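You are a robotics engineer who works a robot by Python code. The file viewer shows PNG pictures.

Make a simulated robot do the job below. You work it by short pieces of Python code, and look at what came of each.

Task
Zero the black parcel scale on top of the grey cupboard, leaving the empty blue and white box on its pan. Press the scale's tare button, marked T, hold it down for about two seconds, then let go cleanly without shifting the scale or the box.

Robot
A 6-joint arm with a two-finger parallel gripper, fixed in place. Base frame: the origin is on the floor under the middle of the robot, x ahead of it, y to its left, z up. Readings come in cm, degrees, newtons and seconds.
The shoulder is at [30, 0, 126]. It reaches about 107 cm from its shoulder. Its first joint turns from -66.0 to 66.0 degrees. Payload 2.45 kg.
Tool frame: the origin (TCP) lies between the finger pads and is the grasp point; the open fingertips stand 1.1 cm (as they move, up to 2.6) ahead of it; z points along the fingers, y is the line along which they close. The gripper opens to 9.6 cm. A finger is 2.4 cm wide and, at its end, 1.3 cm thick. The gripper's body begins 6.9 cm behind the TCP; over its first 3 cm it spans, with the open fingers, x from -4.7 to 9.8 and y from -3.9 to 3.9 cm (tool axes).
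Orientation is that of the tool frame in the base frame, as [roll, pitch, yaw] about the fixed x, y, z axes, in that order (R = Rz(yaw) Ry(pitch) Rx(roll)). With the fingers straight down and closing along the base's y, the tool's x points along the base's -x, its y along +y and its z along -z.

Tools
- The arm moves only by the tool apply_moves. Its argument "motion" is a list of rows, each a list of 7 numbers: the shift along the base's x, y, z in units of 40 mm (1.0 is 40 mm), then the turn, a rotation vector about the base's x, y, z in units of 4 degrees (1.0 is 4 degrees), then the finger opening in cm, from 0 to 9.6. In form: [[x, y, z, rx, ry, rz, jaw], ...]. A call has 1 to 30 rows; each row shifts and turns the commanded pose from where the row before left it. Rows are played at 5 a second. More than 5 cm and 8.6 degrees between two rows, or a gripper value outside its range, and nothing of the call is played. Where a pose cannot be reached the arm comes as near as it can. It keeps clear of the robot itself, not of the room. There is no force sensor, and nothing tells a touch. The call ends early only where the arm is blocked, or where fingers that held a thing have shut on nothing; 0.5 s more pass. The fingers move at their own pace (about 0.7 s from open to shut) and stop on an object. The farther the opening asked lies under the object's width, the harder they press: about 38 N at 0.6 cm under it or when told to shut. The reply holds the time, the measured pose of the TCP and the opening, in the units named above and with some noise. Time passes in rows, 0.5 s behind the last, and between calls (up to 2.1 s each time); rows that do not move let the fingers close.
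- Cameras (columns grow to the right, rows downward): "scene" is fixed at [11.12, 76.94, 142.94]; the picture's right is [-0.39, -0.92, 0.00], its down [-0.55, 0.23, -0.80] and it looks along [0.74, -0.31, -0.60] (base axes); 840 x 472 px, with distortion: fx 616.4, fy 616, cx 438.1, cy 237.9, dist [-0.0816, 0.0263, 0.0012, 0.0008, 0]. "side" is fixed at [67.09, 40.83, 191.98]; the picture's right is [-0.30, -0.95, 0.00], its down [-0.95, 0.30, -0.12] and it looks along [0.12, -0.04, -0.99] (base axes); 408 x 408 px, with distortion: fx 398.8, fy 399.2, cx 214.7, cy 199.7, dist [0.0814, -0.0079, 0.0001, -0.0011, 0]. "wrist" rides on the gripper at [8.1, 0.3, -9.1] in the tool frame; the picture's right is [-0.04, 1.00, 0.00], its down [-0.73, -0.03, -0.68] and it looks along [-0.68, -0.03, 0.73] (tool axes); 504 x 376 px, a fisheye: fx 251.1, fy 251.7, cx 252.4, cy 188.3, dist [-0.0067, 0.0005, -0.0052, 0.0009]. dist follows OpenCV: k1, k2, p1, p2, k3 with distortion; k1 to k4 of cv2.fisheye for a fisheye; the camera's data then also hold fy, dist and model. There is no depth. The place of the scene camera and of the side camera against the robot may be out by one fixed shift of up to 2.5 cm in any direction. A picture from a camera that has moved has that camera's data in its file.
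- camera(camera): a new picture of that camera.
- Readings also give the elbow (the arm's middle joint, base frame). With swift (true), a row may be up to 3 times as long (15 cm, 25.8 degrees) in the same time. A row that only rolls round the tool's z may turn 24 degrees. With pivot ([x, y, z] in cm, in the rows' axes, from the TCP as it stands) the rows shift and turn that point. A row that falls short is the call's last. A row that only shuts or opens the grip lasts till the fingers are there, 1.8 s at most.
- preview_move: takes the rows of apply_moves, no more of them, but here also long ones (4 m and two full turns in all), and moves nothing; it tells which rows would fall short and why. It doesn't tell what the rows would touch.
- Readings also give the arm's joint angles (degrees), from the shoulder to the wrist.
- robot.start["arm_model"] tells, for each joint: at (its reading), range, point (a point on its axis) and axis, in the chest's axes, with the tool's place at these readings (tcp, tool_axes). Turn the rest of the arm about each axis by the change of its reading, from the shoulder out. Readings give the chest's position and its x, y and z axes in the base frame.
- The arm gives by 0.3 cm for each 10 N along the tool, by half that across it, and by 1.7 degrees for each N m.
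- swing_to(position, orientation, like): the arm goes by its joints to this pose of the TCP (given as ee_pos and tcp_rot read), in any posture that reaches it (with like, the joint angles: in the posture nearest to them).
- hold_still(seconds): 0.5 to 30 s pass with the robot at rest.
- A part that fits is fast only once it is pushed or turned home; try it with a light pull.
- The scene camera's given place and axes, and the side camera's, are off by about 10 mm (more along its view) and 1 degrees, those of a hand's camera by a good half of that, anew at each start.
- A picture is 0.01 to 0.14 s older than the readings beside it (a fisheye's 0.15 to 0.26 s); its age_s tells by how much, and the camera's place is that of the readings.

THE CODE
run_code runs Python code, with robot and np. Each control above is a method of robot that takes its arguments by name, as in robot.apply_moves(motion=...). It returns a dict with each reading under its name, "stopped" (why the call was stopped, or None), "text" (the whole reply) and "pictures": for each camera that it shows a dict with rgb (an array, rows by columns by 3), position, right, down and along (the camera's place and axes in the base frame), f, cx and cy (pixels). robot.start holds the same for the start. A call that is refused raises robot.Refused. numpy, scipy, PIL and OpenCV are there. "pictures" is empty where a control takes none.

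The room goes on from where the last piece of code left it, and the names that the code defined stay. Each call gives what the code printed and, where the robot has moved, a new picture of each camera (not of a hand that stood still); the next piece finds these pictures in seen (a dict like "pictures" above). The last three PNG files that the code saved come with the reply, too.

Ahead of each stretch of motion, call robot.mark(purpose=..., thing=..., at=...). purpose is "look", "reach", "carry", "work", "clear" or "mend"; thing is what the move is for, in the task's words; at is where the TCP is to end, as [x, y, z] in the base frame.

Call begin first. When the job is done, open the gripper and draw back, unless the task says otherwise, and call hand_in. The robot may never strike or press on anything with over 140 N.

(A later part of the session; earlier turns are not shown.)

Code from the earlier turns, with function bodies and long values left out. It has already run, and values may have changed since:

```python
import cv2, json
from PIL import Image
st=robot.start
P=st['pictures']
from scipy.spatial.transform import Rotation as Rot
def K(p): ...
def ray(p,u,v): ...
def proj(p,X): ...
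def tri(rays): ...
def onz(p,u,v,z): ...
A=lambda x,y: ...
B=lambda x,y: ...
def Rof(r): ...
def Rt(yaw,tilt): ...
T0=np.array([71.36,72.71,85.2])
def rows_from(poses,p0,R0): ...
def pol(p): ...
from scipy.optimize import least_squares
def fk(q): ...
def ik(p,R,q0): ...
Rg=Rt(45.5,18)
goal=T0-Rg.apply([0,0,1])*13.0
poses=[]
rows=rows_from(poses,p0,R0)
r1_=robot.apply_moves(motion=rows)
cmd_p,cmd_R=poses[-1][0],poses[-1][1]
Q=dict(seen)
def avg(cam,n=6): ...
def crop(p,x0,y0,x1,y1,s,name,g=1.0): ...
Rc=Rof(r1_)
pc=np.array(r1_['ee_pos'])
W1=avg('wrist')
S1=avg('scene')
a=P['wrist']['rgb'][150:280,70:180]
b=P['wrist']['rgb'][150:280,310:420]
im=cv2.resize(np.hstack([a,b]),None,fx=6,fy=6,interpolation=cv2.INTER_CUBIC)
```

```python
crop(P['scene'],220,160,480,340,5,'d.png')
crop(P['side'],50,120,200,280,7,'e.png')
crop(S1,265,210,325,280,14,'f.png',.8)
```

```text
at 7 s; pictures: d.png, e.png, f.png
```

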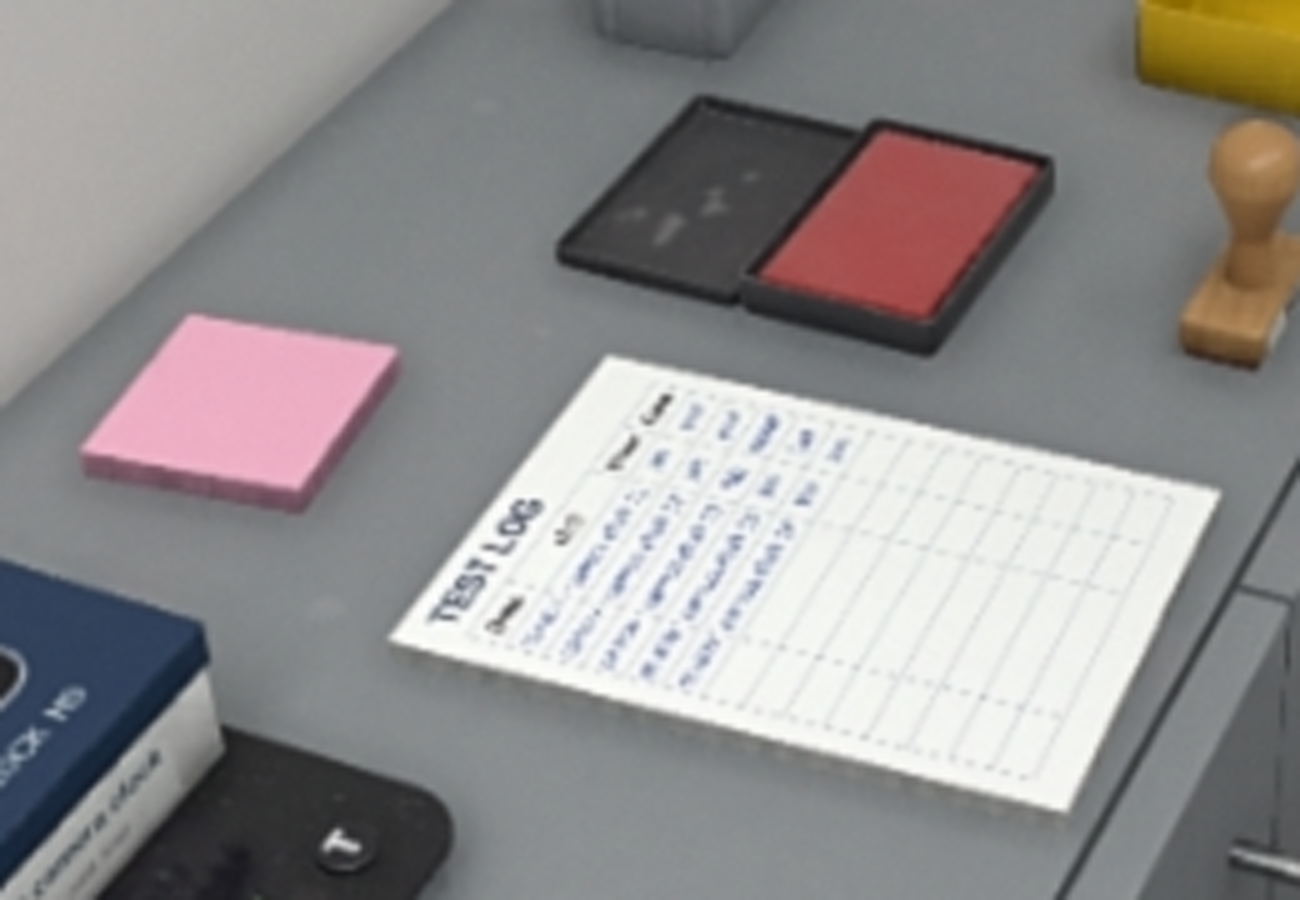

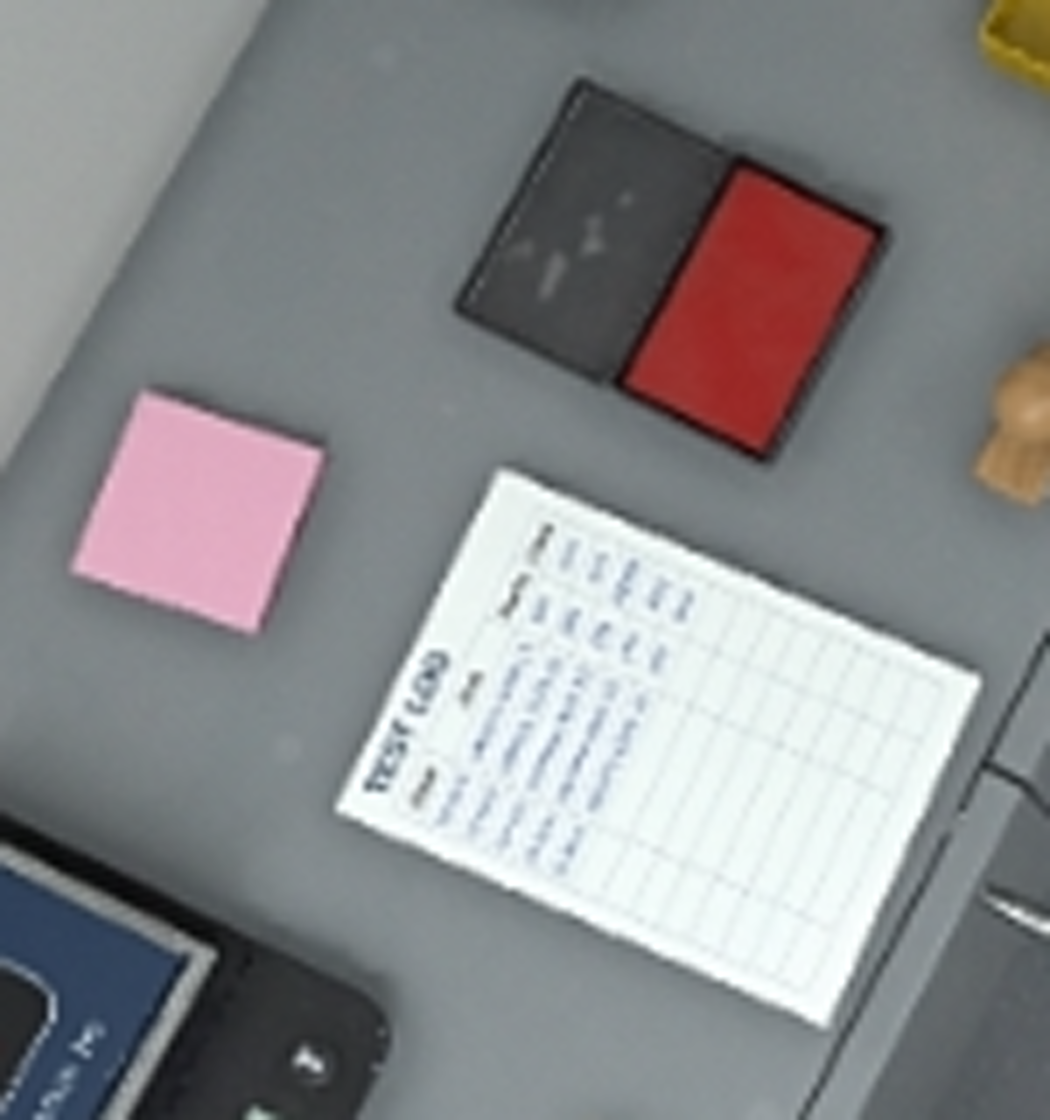

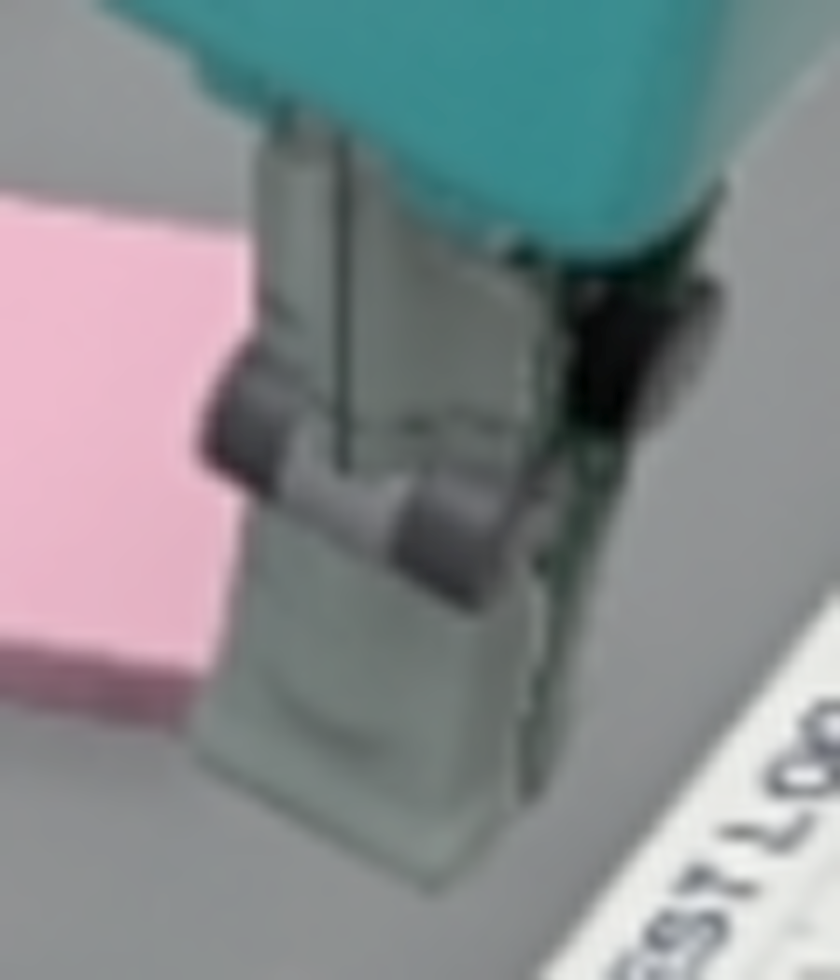

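```python
def Z(x0,y0,s): return lambda x,y:(x0+(x+.5)/s-.5,y0+(y+.5)/s-.5)
D=Z(220,160,5);E=Z(50,120,7);C=Z(0,0,3);WA=Z(190,40,6);WL=Z(70,150,6);WR=Z(310-110,150,6);WB=Z(180,130,8);F=Z(265,210,14);SA=Z(630,0,7)
obs={
'T':{'scene':A(993,393),'side':B(753,411),'w1':WA(263,226)},
'lcd1':{'scene':A(907,449),'side':B(692,464),'w1':WA(407,266)},
'lcd2':{'scene':A(984,474),'side':B(753,491),'w1':WA(404,148)},
'lcd3':{'scene':A(852,645),'side':B(660,667),'w1':WA(766,153)},
'lcd4':{'scene':A(771,615),'side':B(596,635),'w1':WA(750,270)},
'box2':{'scene':A(853,174),'side':B(612,293),'w1':WA(163,607)},
'box3':{'scene':A(487,572),'side':B(368,731),'w1':WA(986,601)},
'box4':{'scene':A(143,440),'side':B(60,577),'w1':WA(857,882)},
'boxb2':{'scene':A(877,298),'w1':WA(181,431)},
'boxb3':{'scene':A(526,697),'w1':WA(928,429)},
'paper1':{'scene':D(388,638),'side':E(334,808),'w1':C(501,313)},
'paper2':{'scene':D(608,354),'side':E(499,467),'w1':C(237,367)},
'paper3':{'scene':D(1222,492),'side':E(982,678)},
'paper4':{'scene':D(1068,812),'side':E(827,1029)},
'pink1':{'scene':D(190,314),'side':E(143,390),'w1':C(403,520)},
'pink2':{'scene':D(399,347),'side':E(326,450),'w1':C(332,442)},
'pink3':{'scene':D(299,490),'side':E(258,634),'w1':C(444,416)},
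'pink4':{'scene':D(81,451),'side':E(71,571),'w1':C(508,503)},
'red1':{'scene':D(760,274),'side':E(622,381),'w1':C(35,387)},
'red2':{'scene':D(930,317),'side':E(764,455),'w1':C(68,263)},
}
obs['red1']['w1']=C(134,352)
# pad corners: (camera, state, sx, sy, base?, uv, sigma)
fobs=[('w','o',1,-1,0,WL(476,96),1),('w','o',-1,-1,0,WL(551,287),1),('w','o',1,-1,1,WL(302,487),1),('w','o',-1,-1,1,WL(414,661),1),
('w','o',1,1,0,WR(826,60),1),('w','o',-1,1,0,WR(779,268),1),('w','o',1,1,1,WR(1001,463),1),('w','o',-1,1,1,WR(907,650),1),
('w','c',1,0,0,WB(502,128),1),('w','c',1,0,1,WB(478,603),1),('w','c',-1,0,1,WB(503,863),1),
('s1','c',1,0,0,F(528,803),1),
('s0','o',-1,-1,0,SA(427,686),1),('s0','o',1,-1,0,SA(480,718),1)]
tool={'w0':(np.array(st['ee_pos']),Rof(st)),'w1':(pc,Rc)}
def camR(p): return np.stack([p['right'],p['down'],p['along']],1)
mp=Rc.inv().apply(W1['position']-pc);mR=Rc.inv().as_matrix()@camR(W1)
print(mp,mR.T)
def mk(p,pos,R): q=dict(p);q['position']=pos;q['right'],q['down'],q['along']=R.T;return q
def cams(x):
    c={}
    for i,k in enumerate(['scene','side']):
        c[k]=mk(P[k],P[k]['position']+x[18:21]+x[6*i:6*i+3],Rot.from_rotvec(x[6*i+3:6*i+6],degrees=True).as_matrix()@camR(P[k]))
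    c['w']=mk(W1,mp+x[12:15],Rot.from_rotvec(x[15:18],degrees=True).as_matrix()@mR)
    for k,(p,R) in tool.items(): c[k]=mk(W1,p+R.apply(c['w']['position']),R.as_matrix()@camR(c['w']))
    return c
def BA(verbose=True):
    names=list(obs)
    x0=np.r_[np.zeros(21),[1.1,4.8,1.1,3.7,2.4]]
    c=cams(x0)
    X0=[tri([ray(c[k],*uv) for k,uv in obs[n].items()])[0] for n in names]
    def res(x,pr=False):
        c=cams(x);X=dict(zip(names,x[26:].reshape(-1,3)));r=[]
        for n in names:
            for k,uv in obs[n].items():
                e=proj(c[k],X[n])[0]-uv;r+=list(e/.5)
                if pr and np.abs(e).max()>.8: print(n,k,e.round(1))
        w,h,zo,L,zc=x[21:26]
        for cam,s_,sx,sy,b,uv,sg in fobs:
            l=np.array([sx*w,sy*h,(zo if s_=='o' else zc)-b*L])
            if cam=='w': e=proj(c['w'],l)[0]-uv
            else: p,R=tool['w'+cam[1]];e=proj(c['scene'],p+R.apply(l))[0]-uv
            r+=list(e/sg)
            if pr: print(cam,s_,sx,sy,b,e.round(1))
        r+=list(x[0:3]/.8)+list(x[3:6]/.7)+list(x[6:9]/.8)+list(x[9:12]/.7)+list(x[12:15]/.45)+list(x[15:18]/.45)+list(x[18:21]/1.3)
        r+=[(w-1.1)/.15,(h-4.8)/.07,(zo-1.1)/.1,(zc-2.4)/.4]
        for g in (['paper1','paper2','paper3','paper4'],['pink1','pink2','pink3','pink4'],['box2','box3','box4'],['lcd1','lcd2','lcd3','lcd4']):
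            zs=np.array([X[n][2] for n in g]);r+=list((zs-zs.mean())/.05)
        return np.array(r)
    s=least_squares(res,np.r_[x0,np.ravel(X0)],loss='soft_l1',f_scale=1.5)
    cov=np.linalg.inv(s.jac.T@s.jac);sd=np.sqrt(np.diag(cov))
    if verbose:
        res(s.x,True);print(s.cost);print(s.x[:21].reshape(-1,3).round(2));print('finger',s.x[21:26].round(2),sd[21:26].round(2))
        for i,n in enumerate(names): print(n,s.x[26+3*i:29+3*i].round(2),sd[26+3*i:29+3*i].round(2))
    return s.x,dict(zip(names,s.x[26:].reshape(-1,3))),cams(s.x),cov
np.set_printoptions(suppress=True)
xb,XB,CB,cov=BA()
```

```text
[ 8.16188737  0.25892794 -9.20256762] [[-0.03888464  0.99929041  0.0010683 ]
 [-0.73332143 -0.02779166 -0.67934051]
 [-0.67878635 -0.02719049  0.73376977]]
w o 1 -1 0 [-0.1 -0.2]
w o -1 -1 0 [-1.2 -0.7]
w o 1 -1 1 [ 0.  -0.3]
w o -1 -1 1 [1.  0.6]
w o 1 1 0 [1.2 0.5]
w o -1 1 0 [ 1.4 -1.3]
w o 1 1 1 [-1.5  0.2]
w o -1 1 1 [-1.   0.4]
w c 1 0 0 [0.1 0.2]
w c 1 0 1 [-0.  -0.4]
w c -1 0 1 [0.2 0.6]
s1 c 1 0 0 [0.4 0.8]
s0 o -1 -1 0 [ 0.2 -0.1]
s0 o 1 -1 0 [-0.  -0.3]
22.176493775865726
[[ 0.21  0.48 -0.82]
 [-0.47  1.   -0.27]
 [ 0.1  -0.4   0.65]
 [-0.5  -0.18 -0.64]
 [ 0.2   0.48  0.5 ]
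 [-0.14  0.13 -0.48]
 [ 0.9   0.17 -0.29]]
finger [1.13 4.83 1.07 4.26 2.47] [0.03 0.06 0.1  0.07 0.11]
T [73.18 72.52 81.42] [0.18 0.14 0.27]
lcd1 [72.22 75.07 81.22] [0.16 0.16 0.25]
lcd2 [70.5  73.32 81.21] [0.15 0.14 0.25]
lcd3 [66.08 77.66 81.22] [0.14 0.17 0.25]
lcd4 [67.81 79.45 81.24] [0.15 0.19 0.25]
box2 [78.15 74.61 85.9 ] [0.2  0.15 0.21]
box3 [67.38 85.33 85.9 ] [0.15 0.23 0.21]
box4 [74.95 92.97 85.89] [0.19 0.33 0.21]
boxb2 [78.28 74.71 81.15] [0.24 0.17 0.29]
boxb3 [67.49 85.49 81.15] [0.16 0.25 0.26]
paper1 [82.36 69.3  80.05] [0.27 0.14 0.3 ]
paper2 [93.47 59.31 80.04] [0.39 0.11 0.3 ]
paper3 [79.19 43.42 80.04] [0.27 0.2  0.3 ]
paper4 [68.01 53.42 80.06] [0.18 0.16 0.3 ]
pink1 [100.9   71.89  80.12] [0.46 0.21 0.32]
pink2 [96.27 65.71 80.1 ] [0.41 0.14 0.32]
pink3 [90.1  70.24 80.11] [0.35 0.17 0.32]
pink4 [94.79 76.42 80.11] [0.4  0.24 0.32]
red1 [95.18 53.42 80.58] [0.43 0.12 0.33]
red2 [90.48 48.95 80.77] [0.39 0.15 0.33]
at 7 s; pictures: none, as the robot has not moved
```

```python
tipl=np.array([1.05,0,2.5])
def ease(n): t=np.arange(1,n+1)/n;return t*t*(3-2*t)
hov=XB['T']+[0,0,2.0]-Rg.apply(tipl)
poses=[(cmd_p+(hov-cmd_p)*t,Rg,0.) for t in ease(9)]
rows=rows_from(poses,cmd_p,cmd_R)
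pv=robot.preview_move(motion=rows)['text'];print(hov,pv)
if 'every row is in reach' in pv:
    robot.mark(purpose="reach",thing="the scale's tare button, marked T",at=[float(x) for x in hov])
    r2_=robot.apply_moves(motion=rows);print(r2_['text'],r2_['stopped']);cmd_p=hov
```

```text
[73.33639498 72.68561055 86.12509696] every row is in reach
t: 9.2
ee_pos: [73.28, 72.59, 86.18]
tcp_rot: [180.0, 17.8, -134.8]
opening: 0.0
joint angles: [-60.5, 53.7, 0.0, 49.1, -4.7, -85.3, 15.0]
elbow: [48.78, 33.26, 102.8]
joints allow a turn about the tool's z of: [150.0, -180.0]
chest position: [30.22, 0.14, 126.01]
chest axes: [[1.0, 0.0, -0.0018], [0.0, 1.0, -0.0013], [0.0018, 0.0013, 1.0]] None
at 9 s; pictures: scene, wrist, side
```

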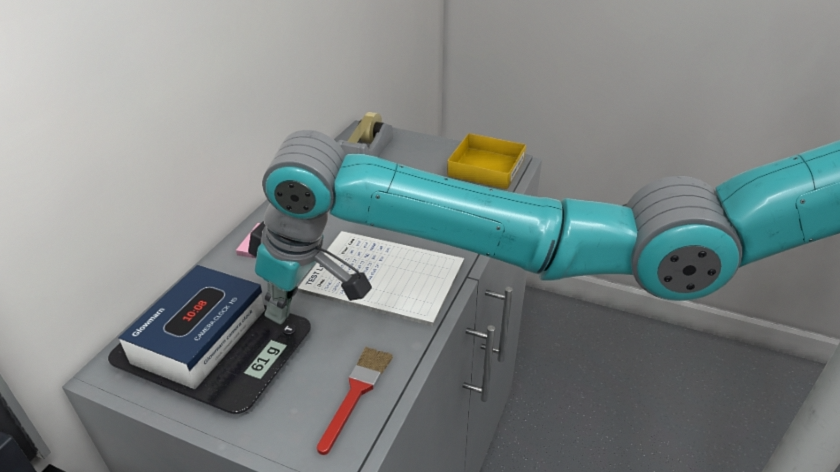

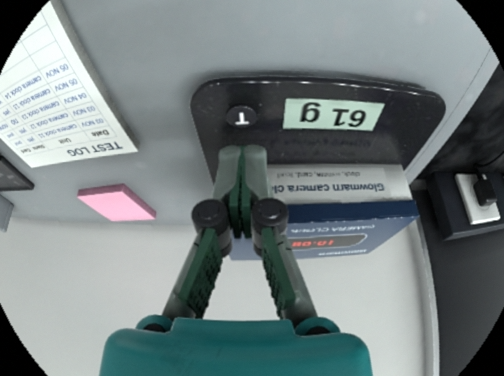

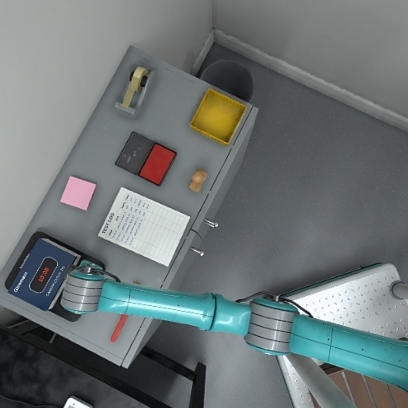

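```python
W2=avg('wrist');S2=avg('scene')
crop(W2,180,60,450,230,5,'a.png',.7)
crop(S2,255,285,315,345,16,'b.png',.7)
crop(W2,60,90,280,230,6,'c.png',.6)
print(W2['position'],seen['wrist']['position'])
```

```text
[65.71 65.35 92.63] [65.71 65.35 92.63]
at 9 s; pictures: a.png, b.png, c.png
```

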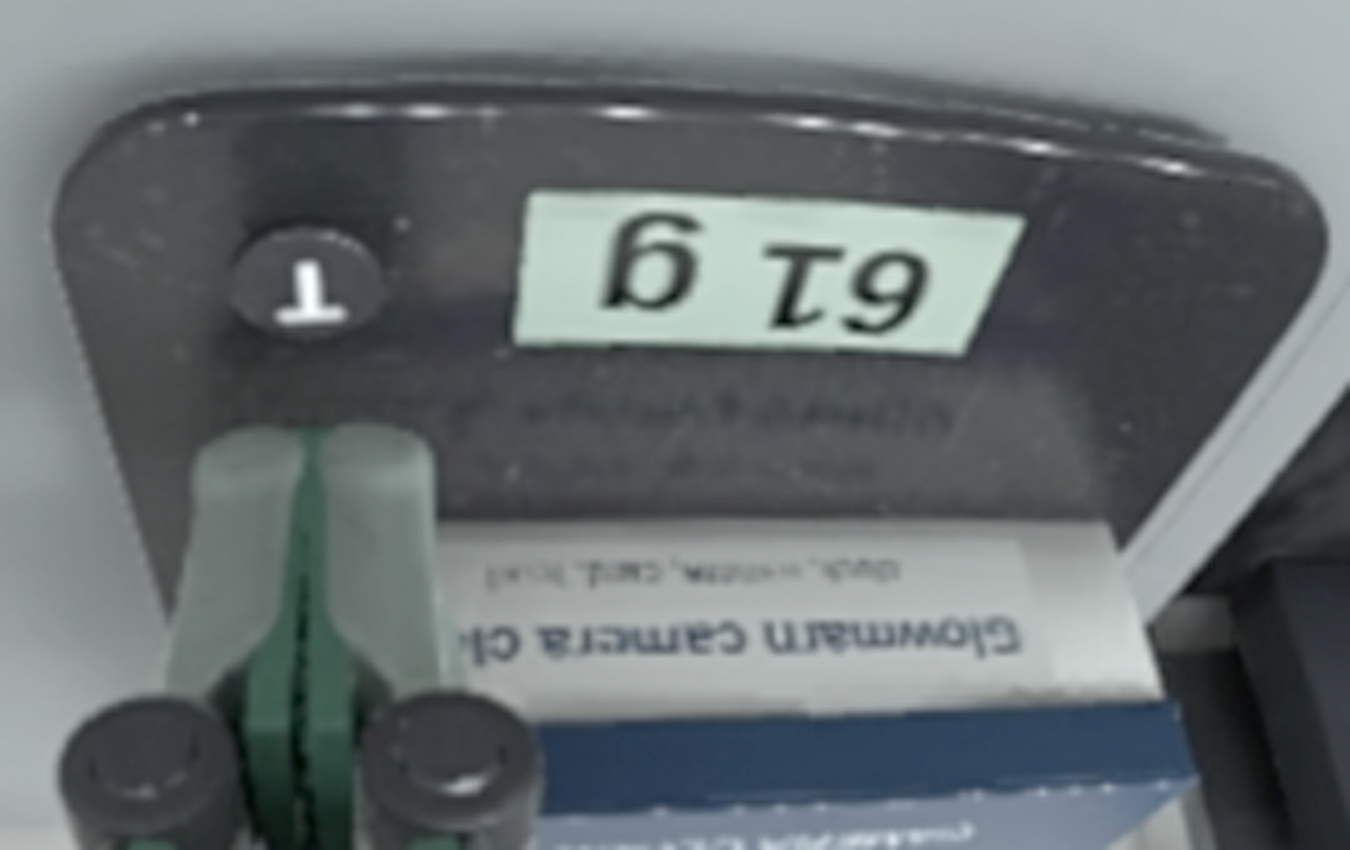

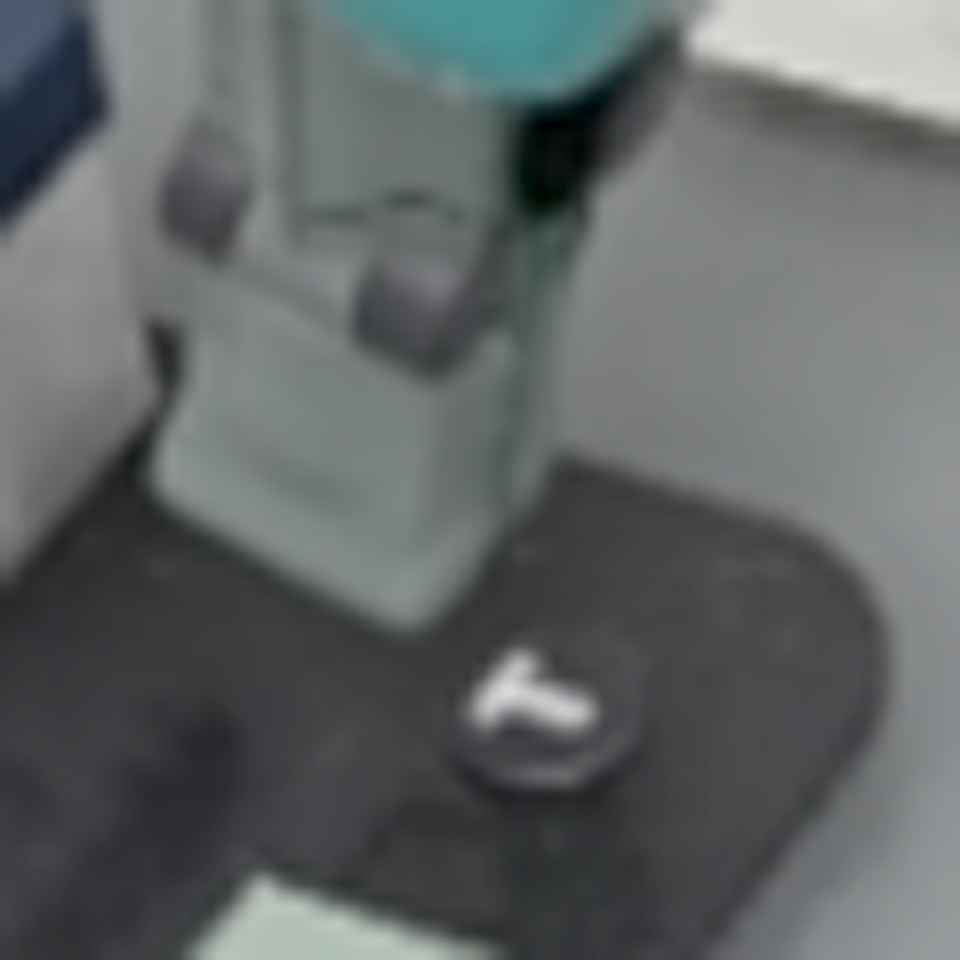

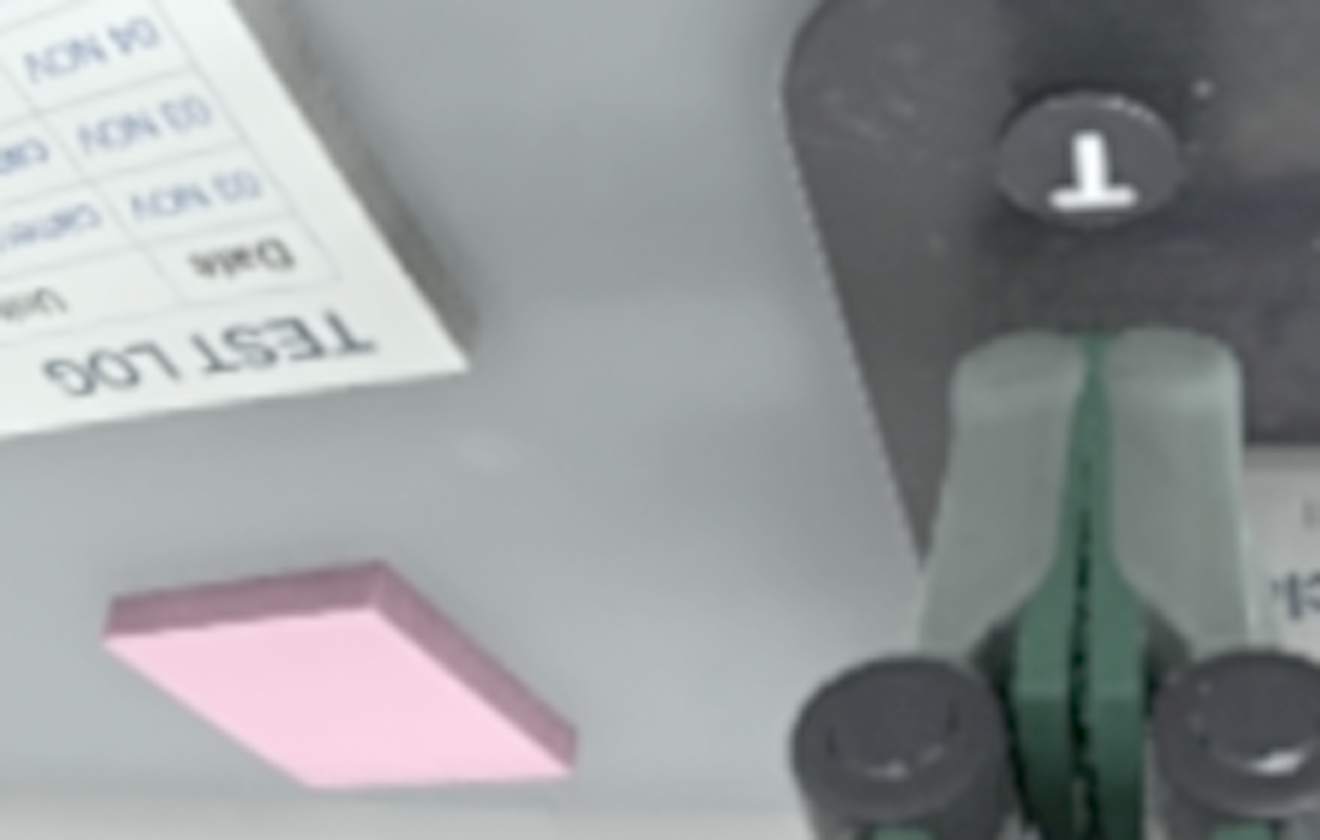

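```python
G=Z(180,60,5);H=Z(60,90,6);SB=Z(255,285,16)
# tool pose from the camera's own pose (same mount as before) vs reading
R2=Rot.from_matrix(camR(W2)@mR.T);p2=W2['position']-R2.apply(mp)
print(p2,R2.as_euler('xyz',degrees=True),r2_['ee_pos'],r2_['tcp_rot'])
tool['w2']=(p2,R2)
new={'T':G(308,299),'lcd1':G(513,343),'lcd2':G(528,191),'lcd3':G(1028,215),'lcd4':G(963,356),'box3':G(1198,779),'boxb3':G(1104,521),'paper1':H(471,369),'pink1':H(310,789),'pink2':H(103,640),'pink3':H(373,606),'pink4':H(570,773)}
for n,uv in new.items(): obs[n]['w2']=uv
fobs.append(('s2','c',1,0,0,SB(505,528),1))
xb,XB,CB,cov=BA()
c2=CB['w2']
zb=XB['T'][2]
rim=[onz(c2,*G(*uv),zb) for uv in [(232,288),(386,285),(308,238),(308,338)]]
print(np.round(rim,2),np.linalg.norm(rim[0]-rim[1]),np.linalg.norm(rim[2]-rim[3]))
Bc=np.mean(rim,0);print('centre',Bc)
edge=p2+R2.apply([xb[21],0,xb[25]]);print('edge',edge,'gap',edge-Bc)
print('direct',tri([ray(c2,*G(313,428)),ray(CB['scene'],*SB(505,528))]))
print('corner',R2.inv().apply(tri([ray(c2,*G(430,445)),ray(CB['scene'],*SB(412,632))])[0]-p2))
```

```text
[73.36016908 72.68694046 86.38380774] [ 179.83857931   17.91605325 -134.9377469 ] [73.28, 72.59, 86.18] [180.0, 17.8, -134.8]
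w o 1 -1 0 [-0.1 -0.3]
w o -1 -1 0 [-1.  -0.8]
w o 1 -1 1 [-0.  -0.7]
w o -1 -1 1 [1.1 0. ]
w o 1 1 0 [1.9 0.7]
w o -1 1 0 [ 2. -1.]
w o 1 1 1 [-1.6  0.6]
w o -1 1 1 [-1.1  0.7]
w c 1 0 0 [0.3 0.2]
w c 1 0 1 [-0.3 -0.3]
w c -1 0 1 [0.1 0.6]
s1 c 1 0 0 [0.3 1.3]
s0 o -1 -1 0 [ 0.  -0.1]
s0 o 1 -1 0 [-0.1 -0.5]
s2 c 1 0 0 [0. 0.]
29.795706028205217
[[ 0.38  0.44 -1.06]
 [-0.43  0.64 -0.48]
 [-0.06 -0.31  0.63]
 [-0.55 -0.31 -0.79]
 [ 0.21  0.55  0.62]
 [ 0.23 -0.23 -0.33]
 [ 0.88  0.31 -0.66]]
finger [1.13 4.82 1.07 4.2  2.45] [0.03 0.05 0.1  0.06 0.11]
T [73.3  72.47 81.61] [0.11 0.09 0.15]
lcd1 [72.37 75.02 81.34] [0.1  0.09 0.13]
lcd2 [70.61 73.28 81.33] [0.09 0.08 0.13]
lcd3 [66.25 77.6  81.32] [0.09 0.09 0.13]
lcd4 [68.04 79.39 81.35] [0.1  0.11 0.13]
box2 [78.2  74.54 86.07] [0.13 0.09 0.13]
box3 [67.53 85.2  86.07] [0.1  0.11 0.13]
box4 [75.1  92.78 86.05] [0.14 0.15 0.13]
boxb2 [78.35 74.63 81.36] [0.18 0.1  0.2 ]
boxb3 [67.77 85.4  81.22] [0.11 0.12 0.14]
paper1 [82.43 69.25 80.21] [0.16 0.08 0.15]
paper2 [93.53 59.26 80.22] [0.21 0.09 0.16]
paper3 [79.2  43.52 80.21] [0.17 0.13 0.16]
paper4 [68.08 53.51 80.22] [0.14 0.12 0.16]
pink1 [100.9   71.71  80.44] [0.23 0.11 0.15]
pink2 [96.23 65.64 80.41] [0.21 0.09 0.14]
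pink3 [90.07 70.18 80.42] [0.18 0.09 0.14]
pink4 [94.8  76.24 80.41] [0.2  0.11 0.14]
red1 [95.13 53.4  80.84] [0.26 0.1  0.21]
red2 [90.46 48.97 80.98] [0.24 0.12 0.21]
[[73.76 71.7  81.61]
 [72.54 72.98 81.61]
 [72.59 71.84 81.61]
 [73.82 72.92 81.61]] 1.7693368779234095 1.6390901607503359
centre [73.1776946  72.35814251 81.60973172]
edge [73.12571632 72.46174833 83.7042693 ] gap [-0.05197828  0.10360582  2.09453758]
direct (array([73.17046389, 72.46289516, 83.65240693]), [0.01, 0.01])
corner [0.98917377 1.23756754 2.49141646]
at 9 s; pictures: none, as the robot has not moved
```

```python
dz=[.3,.55,.55,.4,.3,.27,.23]
lat=np.array([-.03,-.15])
rows=[[float(lat[0]/4*w),float(lat[1]/4*w),-d/4,0,0,0,0.] for d,w in zip(dz,[.2,.4,.4,0,0,0,0])]
rows+=[[0,0,0,0,0,0,0.]]*9
rows+=[[0,0,d/4,0,0,0,0.] for d in [.6,1.2,1.4,1.0]]
pv=robot.preview_move(motion=rows)['text'];print(pv)
press=cmd_p+[*lat,-sum(dz)]
if 'every row is in reach' in pv:
    robot.mark(purpose="work",thing="the scale's tare button, marked T",at=[float(x) for x in press])
    r3_=robot.apply_moves(motion=rows);print(r3_['text'],r3_['stopped'])
    cmd_p=cmd_p+np.sum(rows,0)[:3]*4
```

```text
every row is in reach
t: 13.7
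ee_pos: [73.15, 72.49, 87.83]
tcp_rot: [-180.0, 18.0, -134.8]
opening: 0.0
joint angles: [-60.5, 53.8, 0.0, 51.0, -4.7, -87.3, 14.8]
elbow: [49.04, 33.38, 102.94]
joints allow a turn about the tool's z of: [150.0, -180.0]
chest position: [30.22, 0.14, 126.01]
chest axes: [[1.0, 0.0, -0.0018], [0.0, 1.0, -0.0013], [0.0018, 0.0013, 1.0]] None
at 14 s; pictures: scene, wrist, side
```

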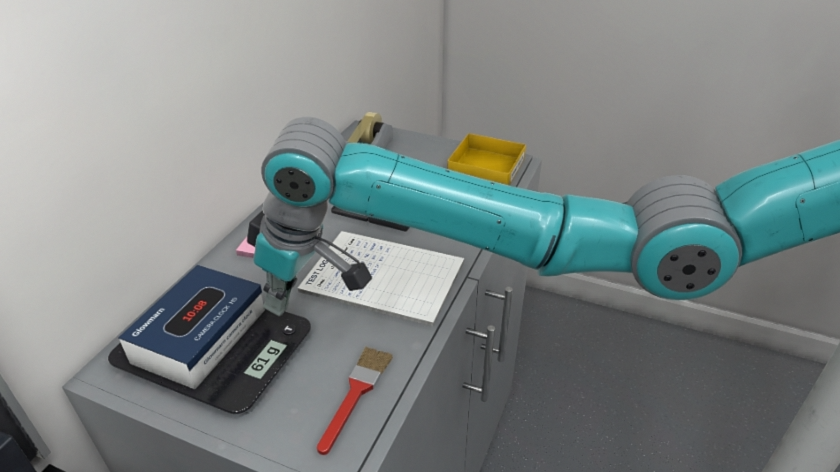

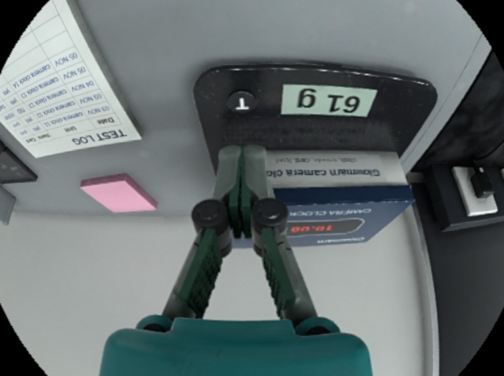

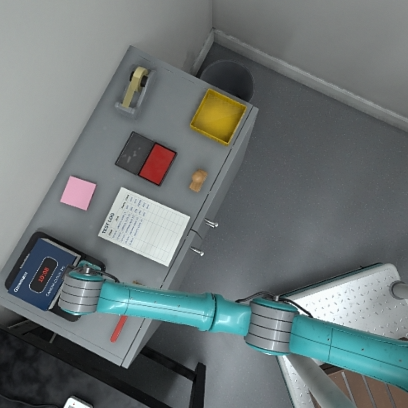

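```python
h=robot.hold_still(seconds=1.0);print(h['text'])
W3=avg('wrist');S3=avg('scene')
crop(W3,180,50,450,220,5,'a.png',.7)
crop(S3,255,285,315,345,16,'b.png',.7)
crop(S3,90,250,330,430,5,'c.png')
R3=Rot.from_matrix(camR(W3)@mR.T);p3=W3['position']-R3.apply(mp);print(p3,cmd_p)
```

```text
t: 14.7
ee_pos: [73.15, 72.48, 87.81]
tcp_rot: [-180.0, 18.0, -134.8]
opening: 0.0
joint angles: [-60.5, 53.8, 0.0, 50.9, -4.7, -87.3, 14.8]
elbow: [49.04, 33.38, 102.94]
chest position: [30.21, 0.14, 126.01]
chest axes: [[1.0, 0.0, -0.0018], [0.0, 1.0, -0.0013], [0.0018, 0.0013, 1.0]]
[73.20462858 72.64719936 87.84366424] [73.30639498 72.53561055 87.72509696]
at 15 s; pictures: scene, wrist, side, a.png, b.png, c.png
```

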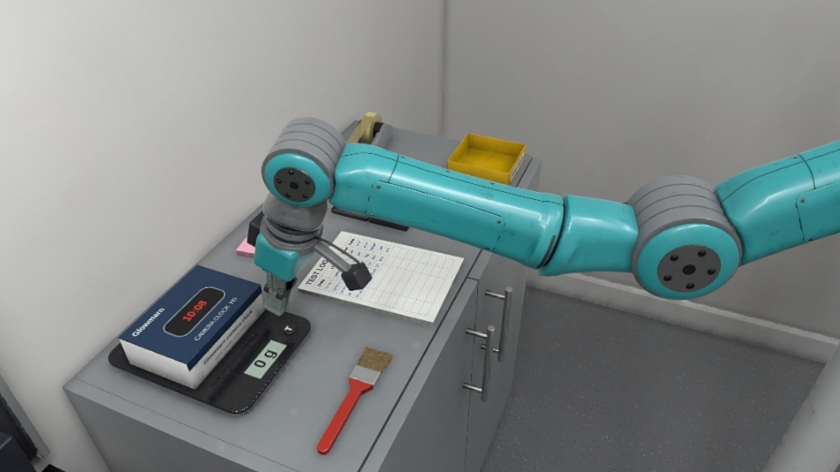

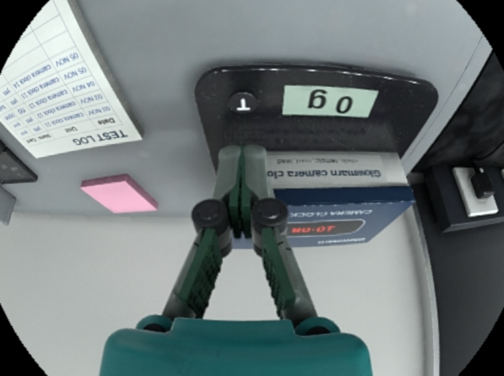

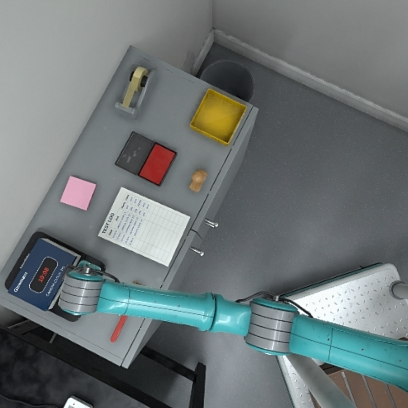

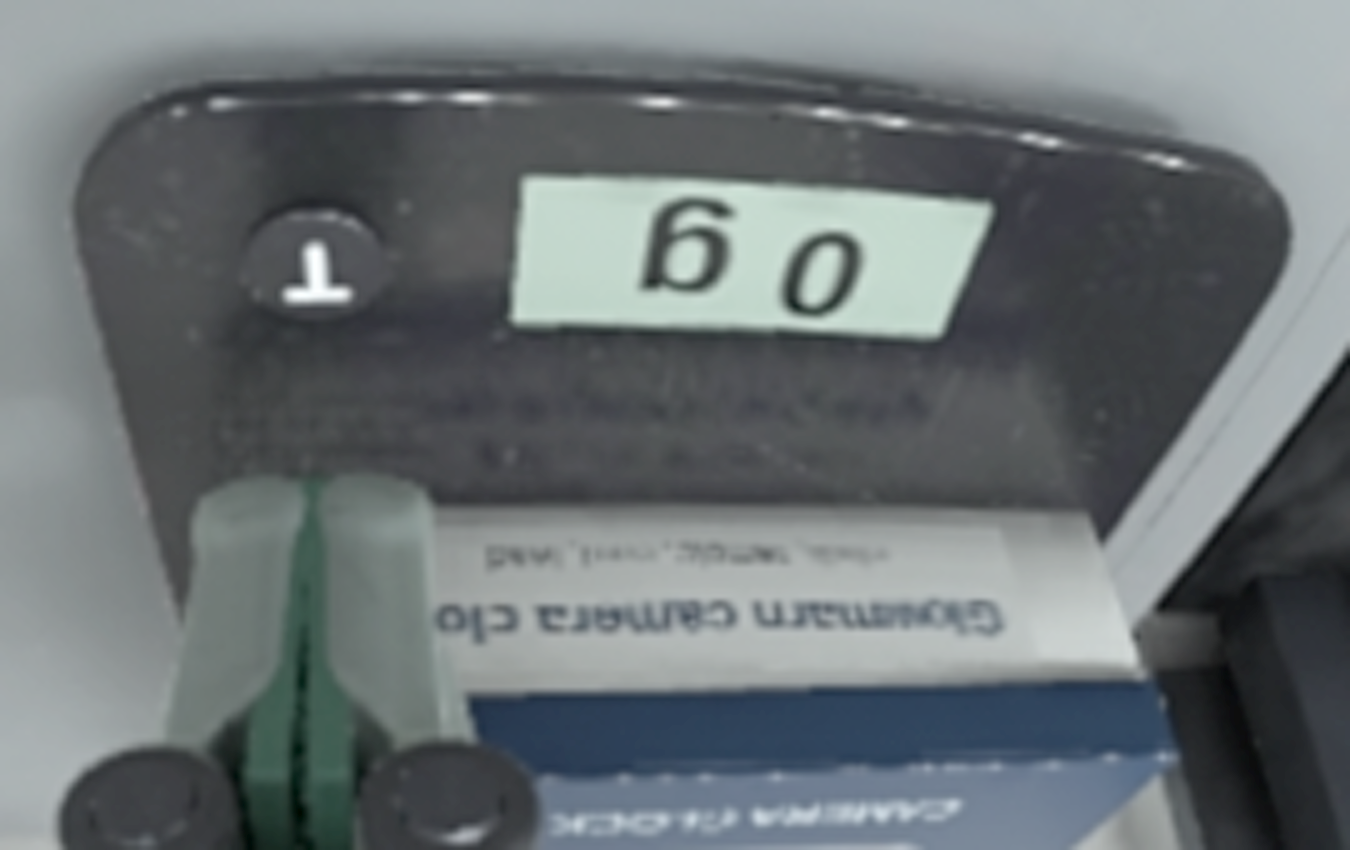

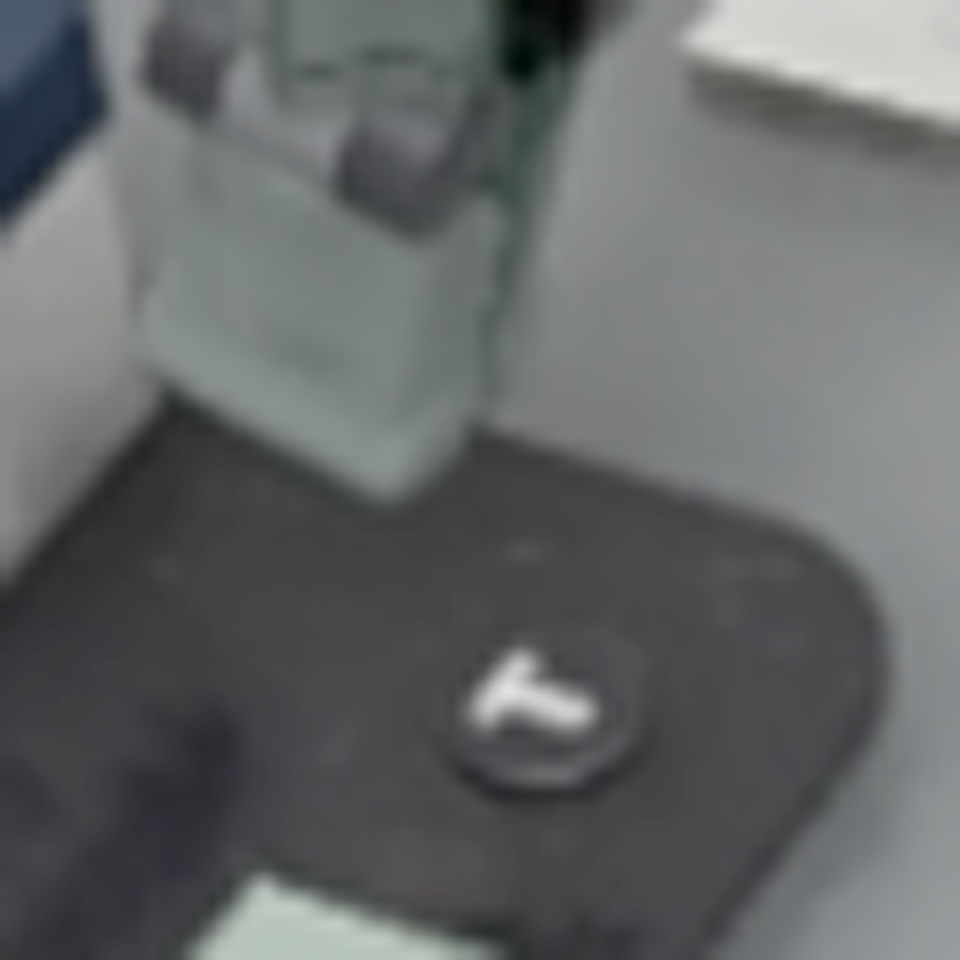

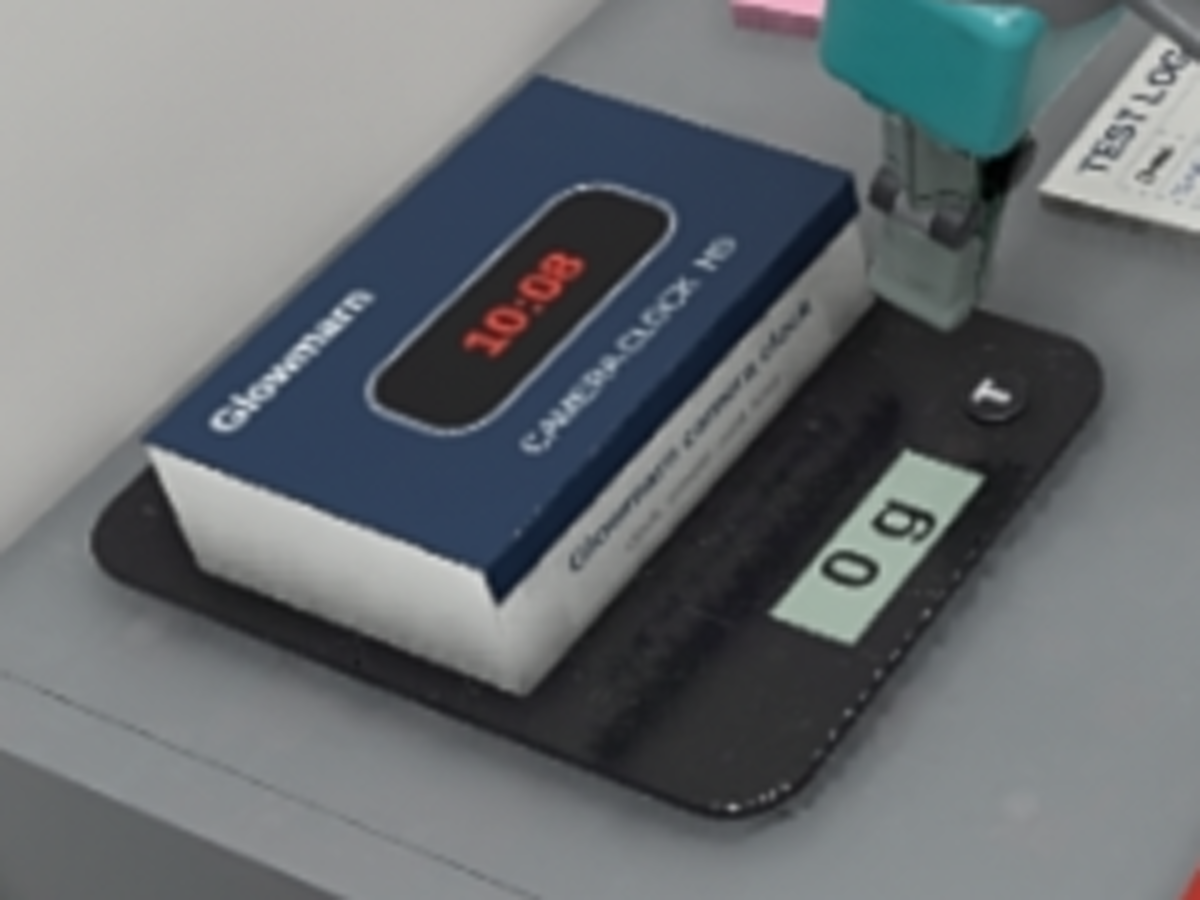

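```python
back=np.array([71.5,66.5,101.])
poses=[(cmd_p+(back-cmd_p)*t,Rg,j) for t,j in zip(ease(8),[0,0,0,2.5,5,7.5,9.6,9.6])]
rows=rows_from(poses,cmd_p,Rg)
pv=robot.preview_move(motion=rows)['text'];print(pv)
if 'every row is in reach' in pv:
    robot.mark(purpose="clear",thing="the black parcel scale",at=[float(x) for x in back])
    r4_=robot.apply_moves(motion=rows);print(r4_['text'],r4_['stopped']);cmd_p=back
```

```text
every row is in reach
t: 16.7
ee_pos: [71.37, 66.49, 101.13]
tcp_rot: [179.7, 18.3, -134.7]
opening: 9.55
joint angles: [-59.3, 51.6, 0.0, 76.0, -4.4, -109.6, 11.8]
elbow: [49.18, 32.07, 101.71]
joints allow a turn about the tool's z of: [160.0, -180.0]
chest position: [30.21, 0.13, 126.01]
chest axes: [[1.0, 0.0, -0.0018], [0.0, 1.0, -0.0012], [0.0018, 0.0012, 1.0]] None
at 17 s; pictures: scene, wrist, side
```

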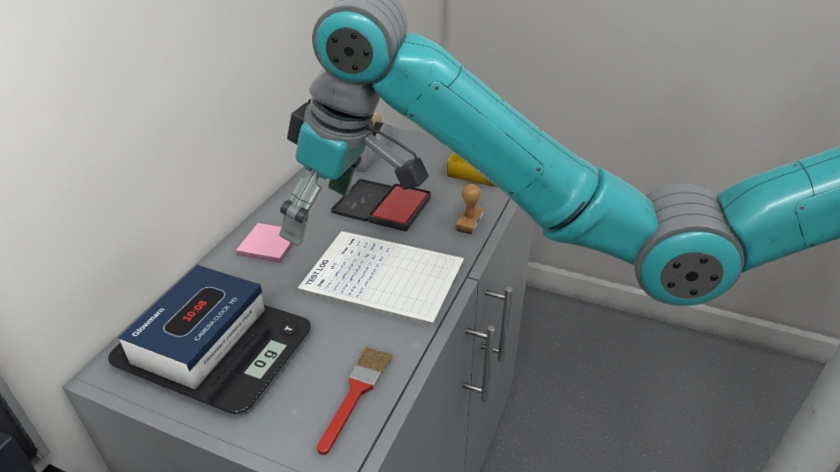

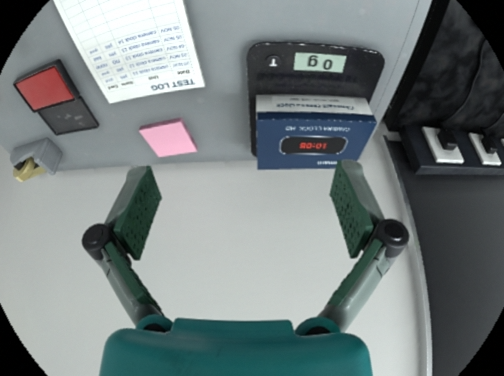

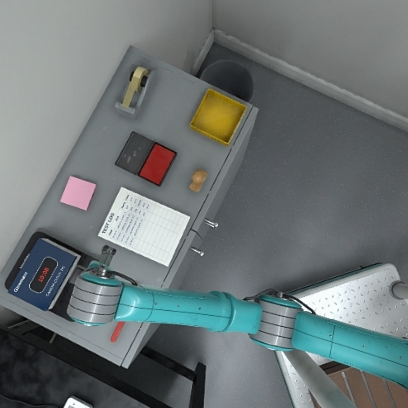

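Request:
hand_in()

```text
Handed in.
```

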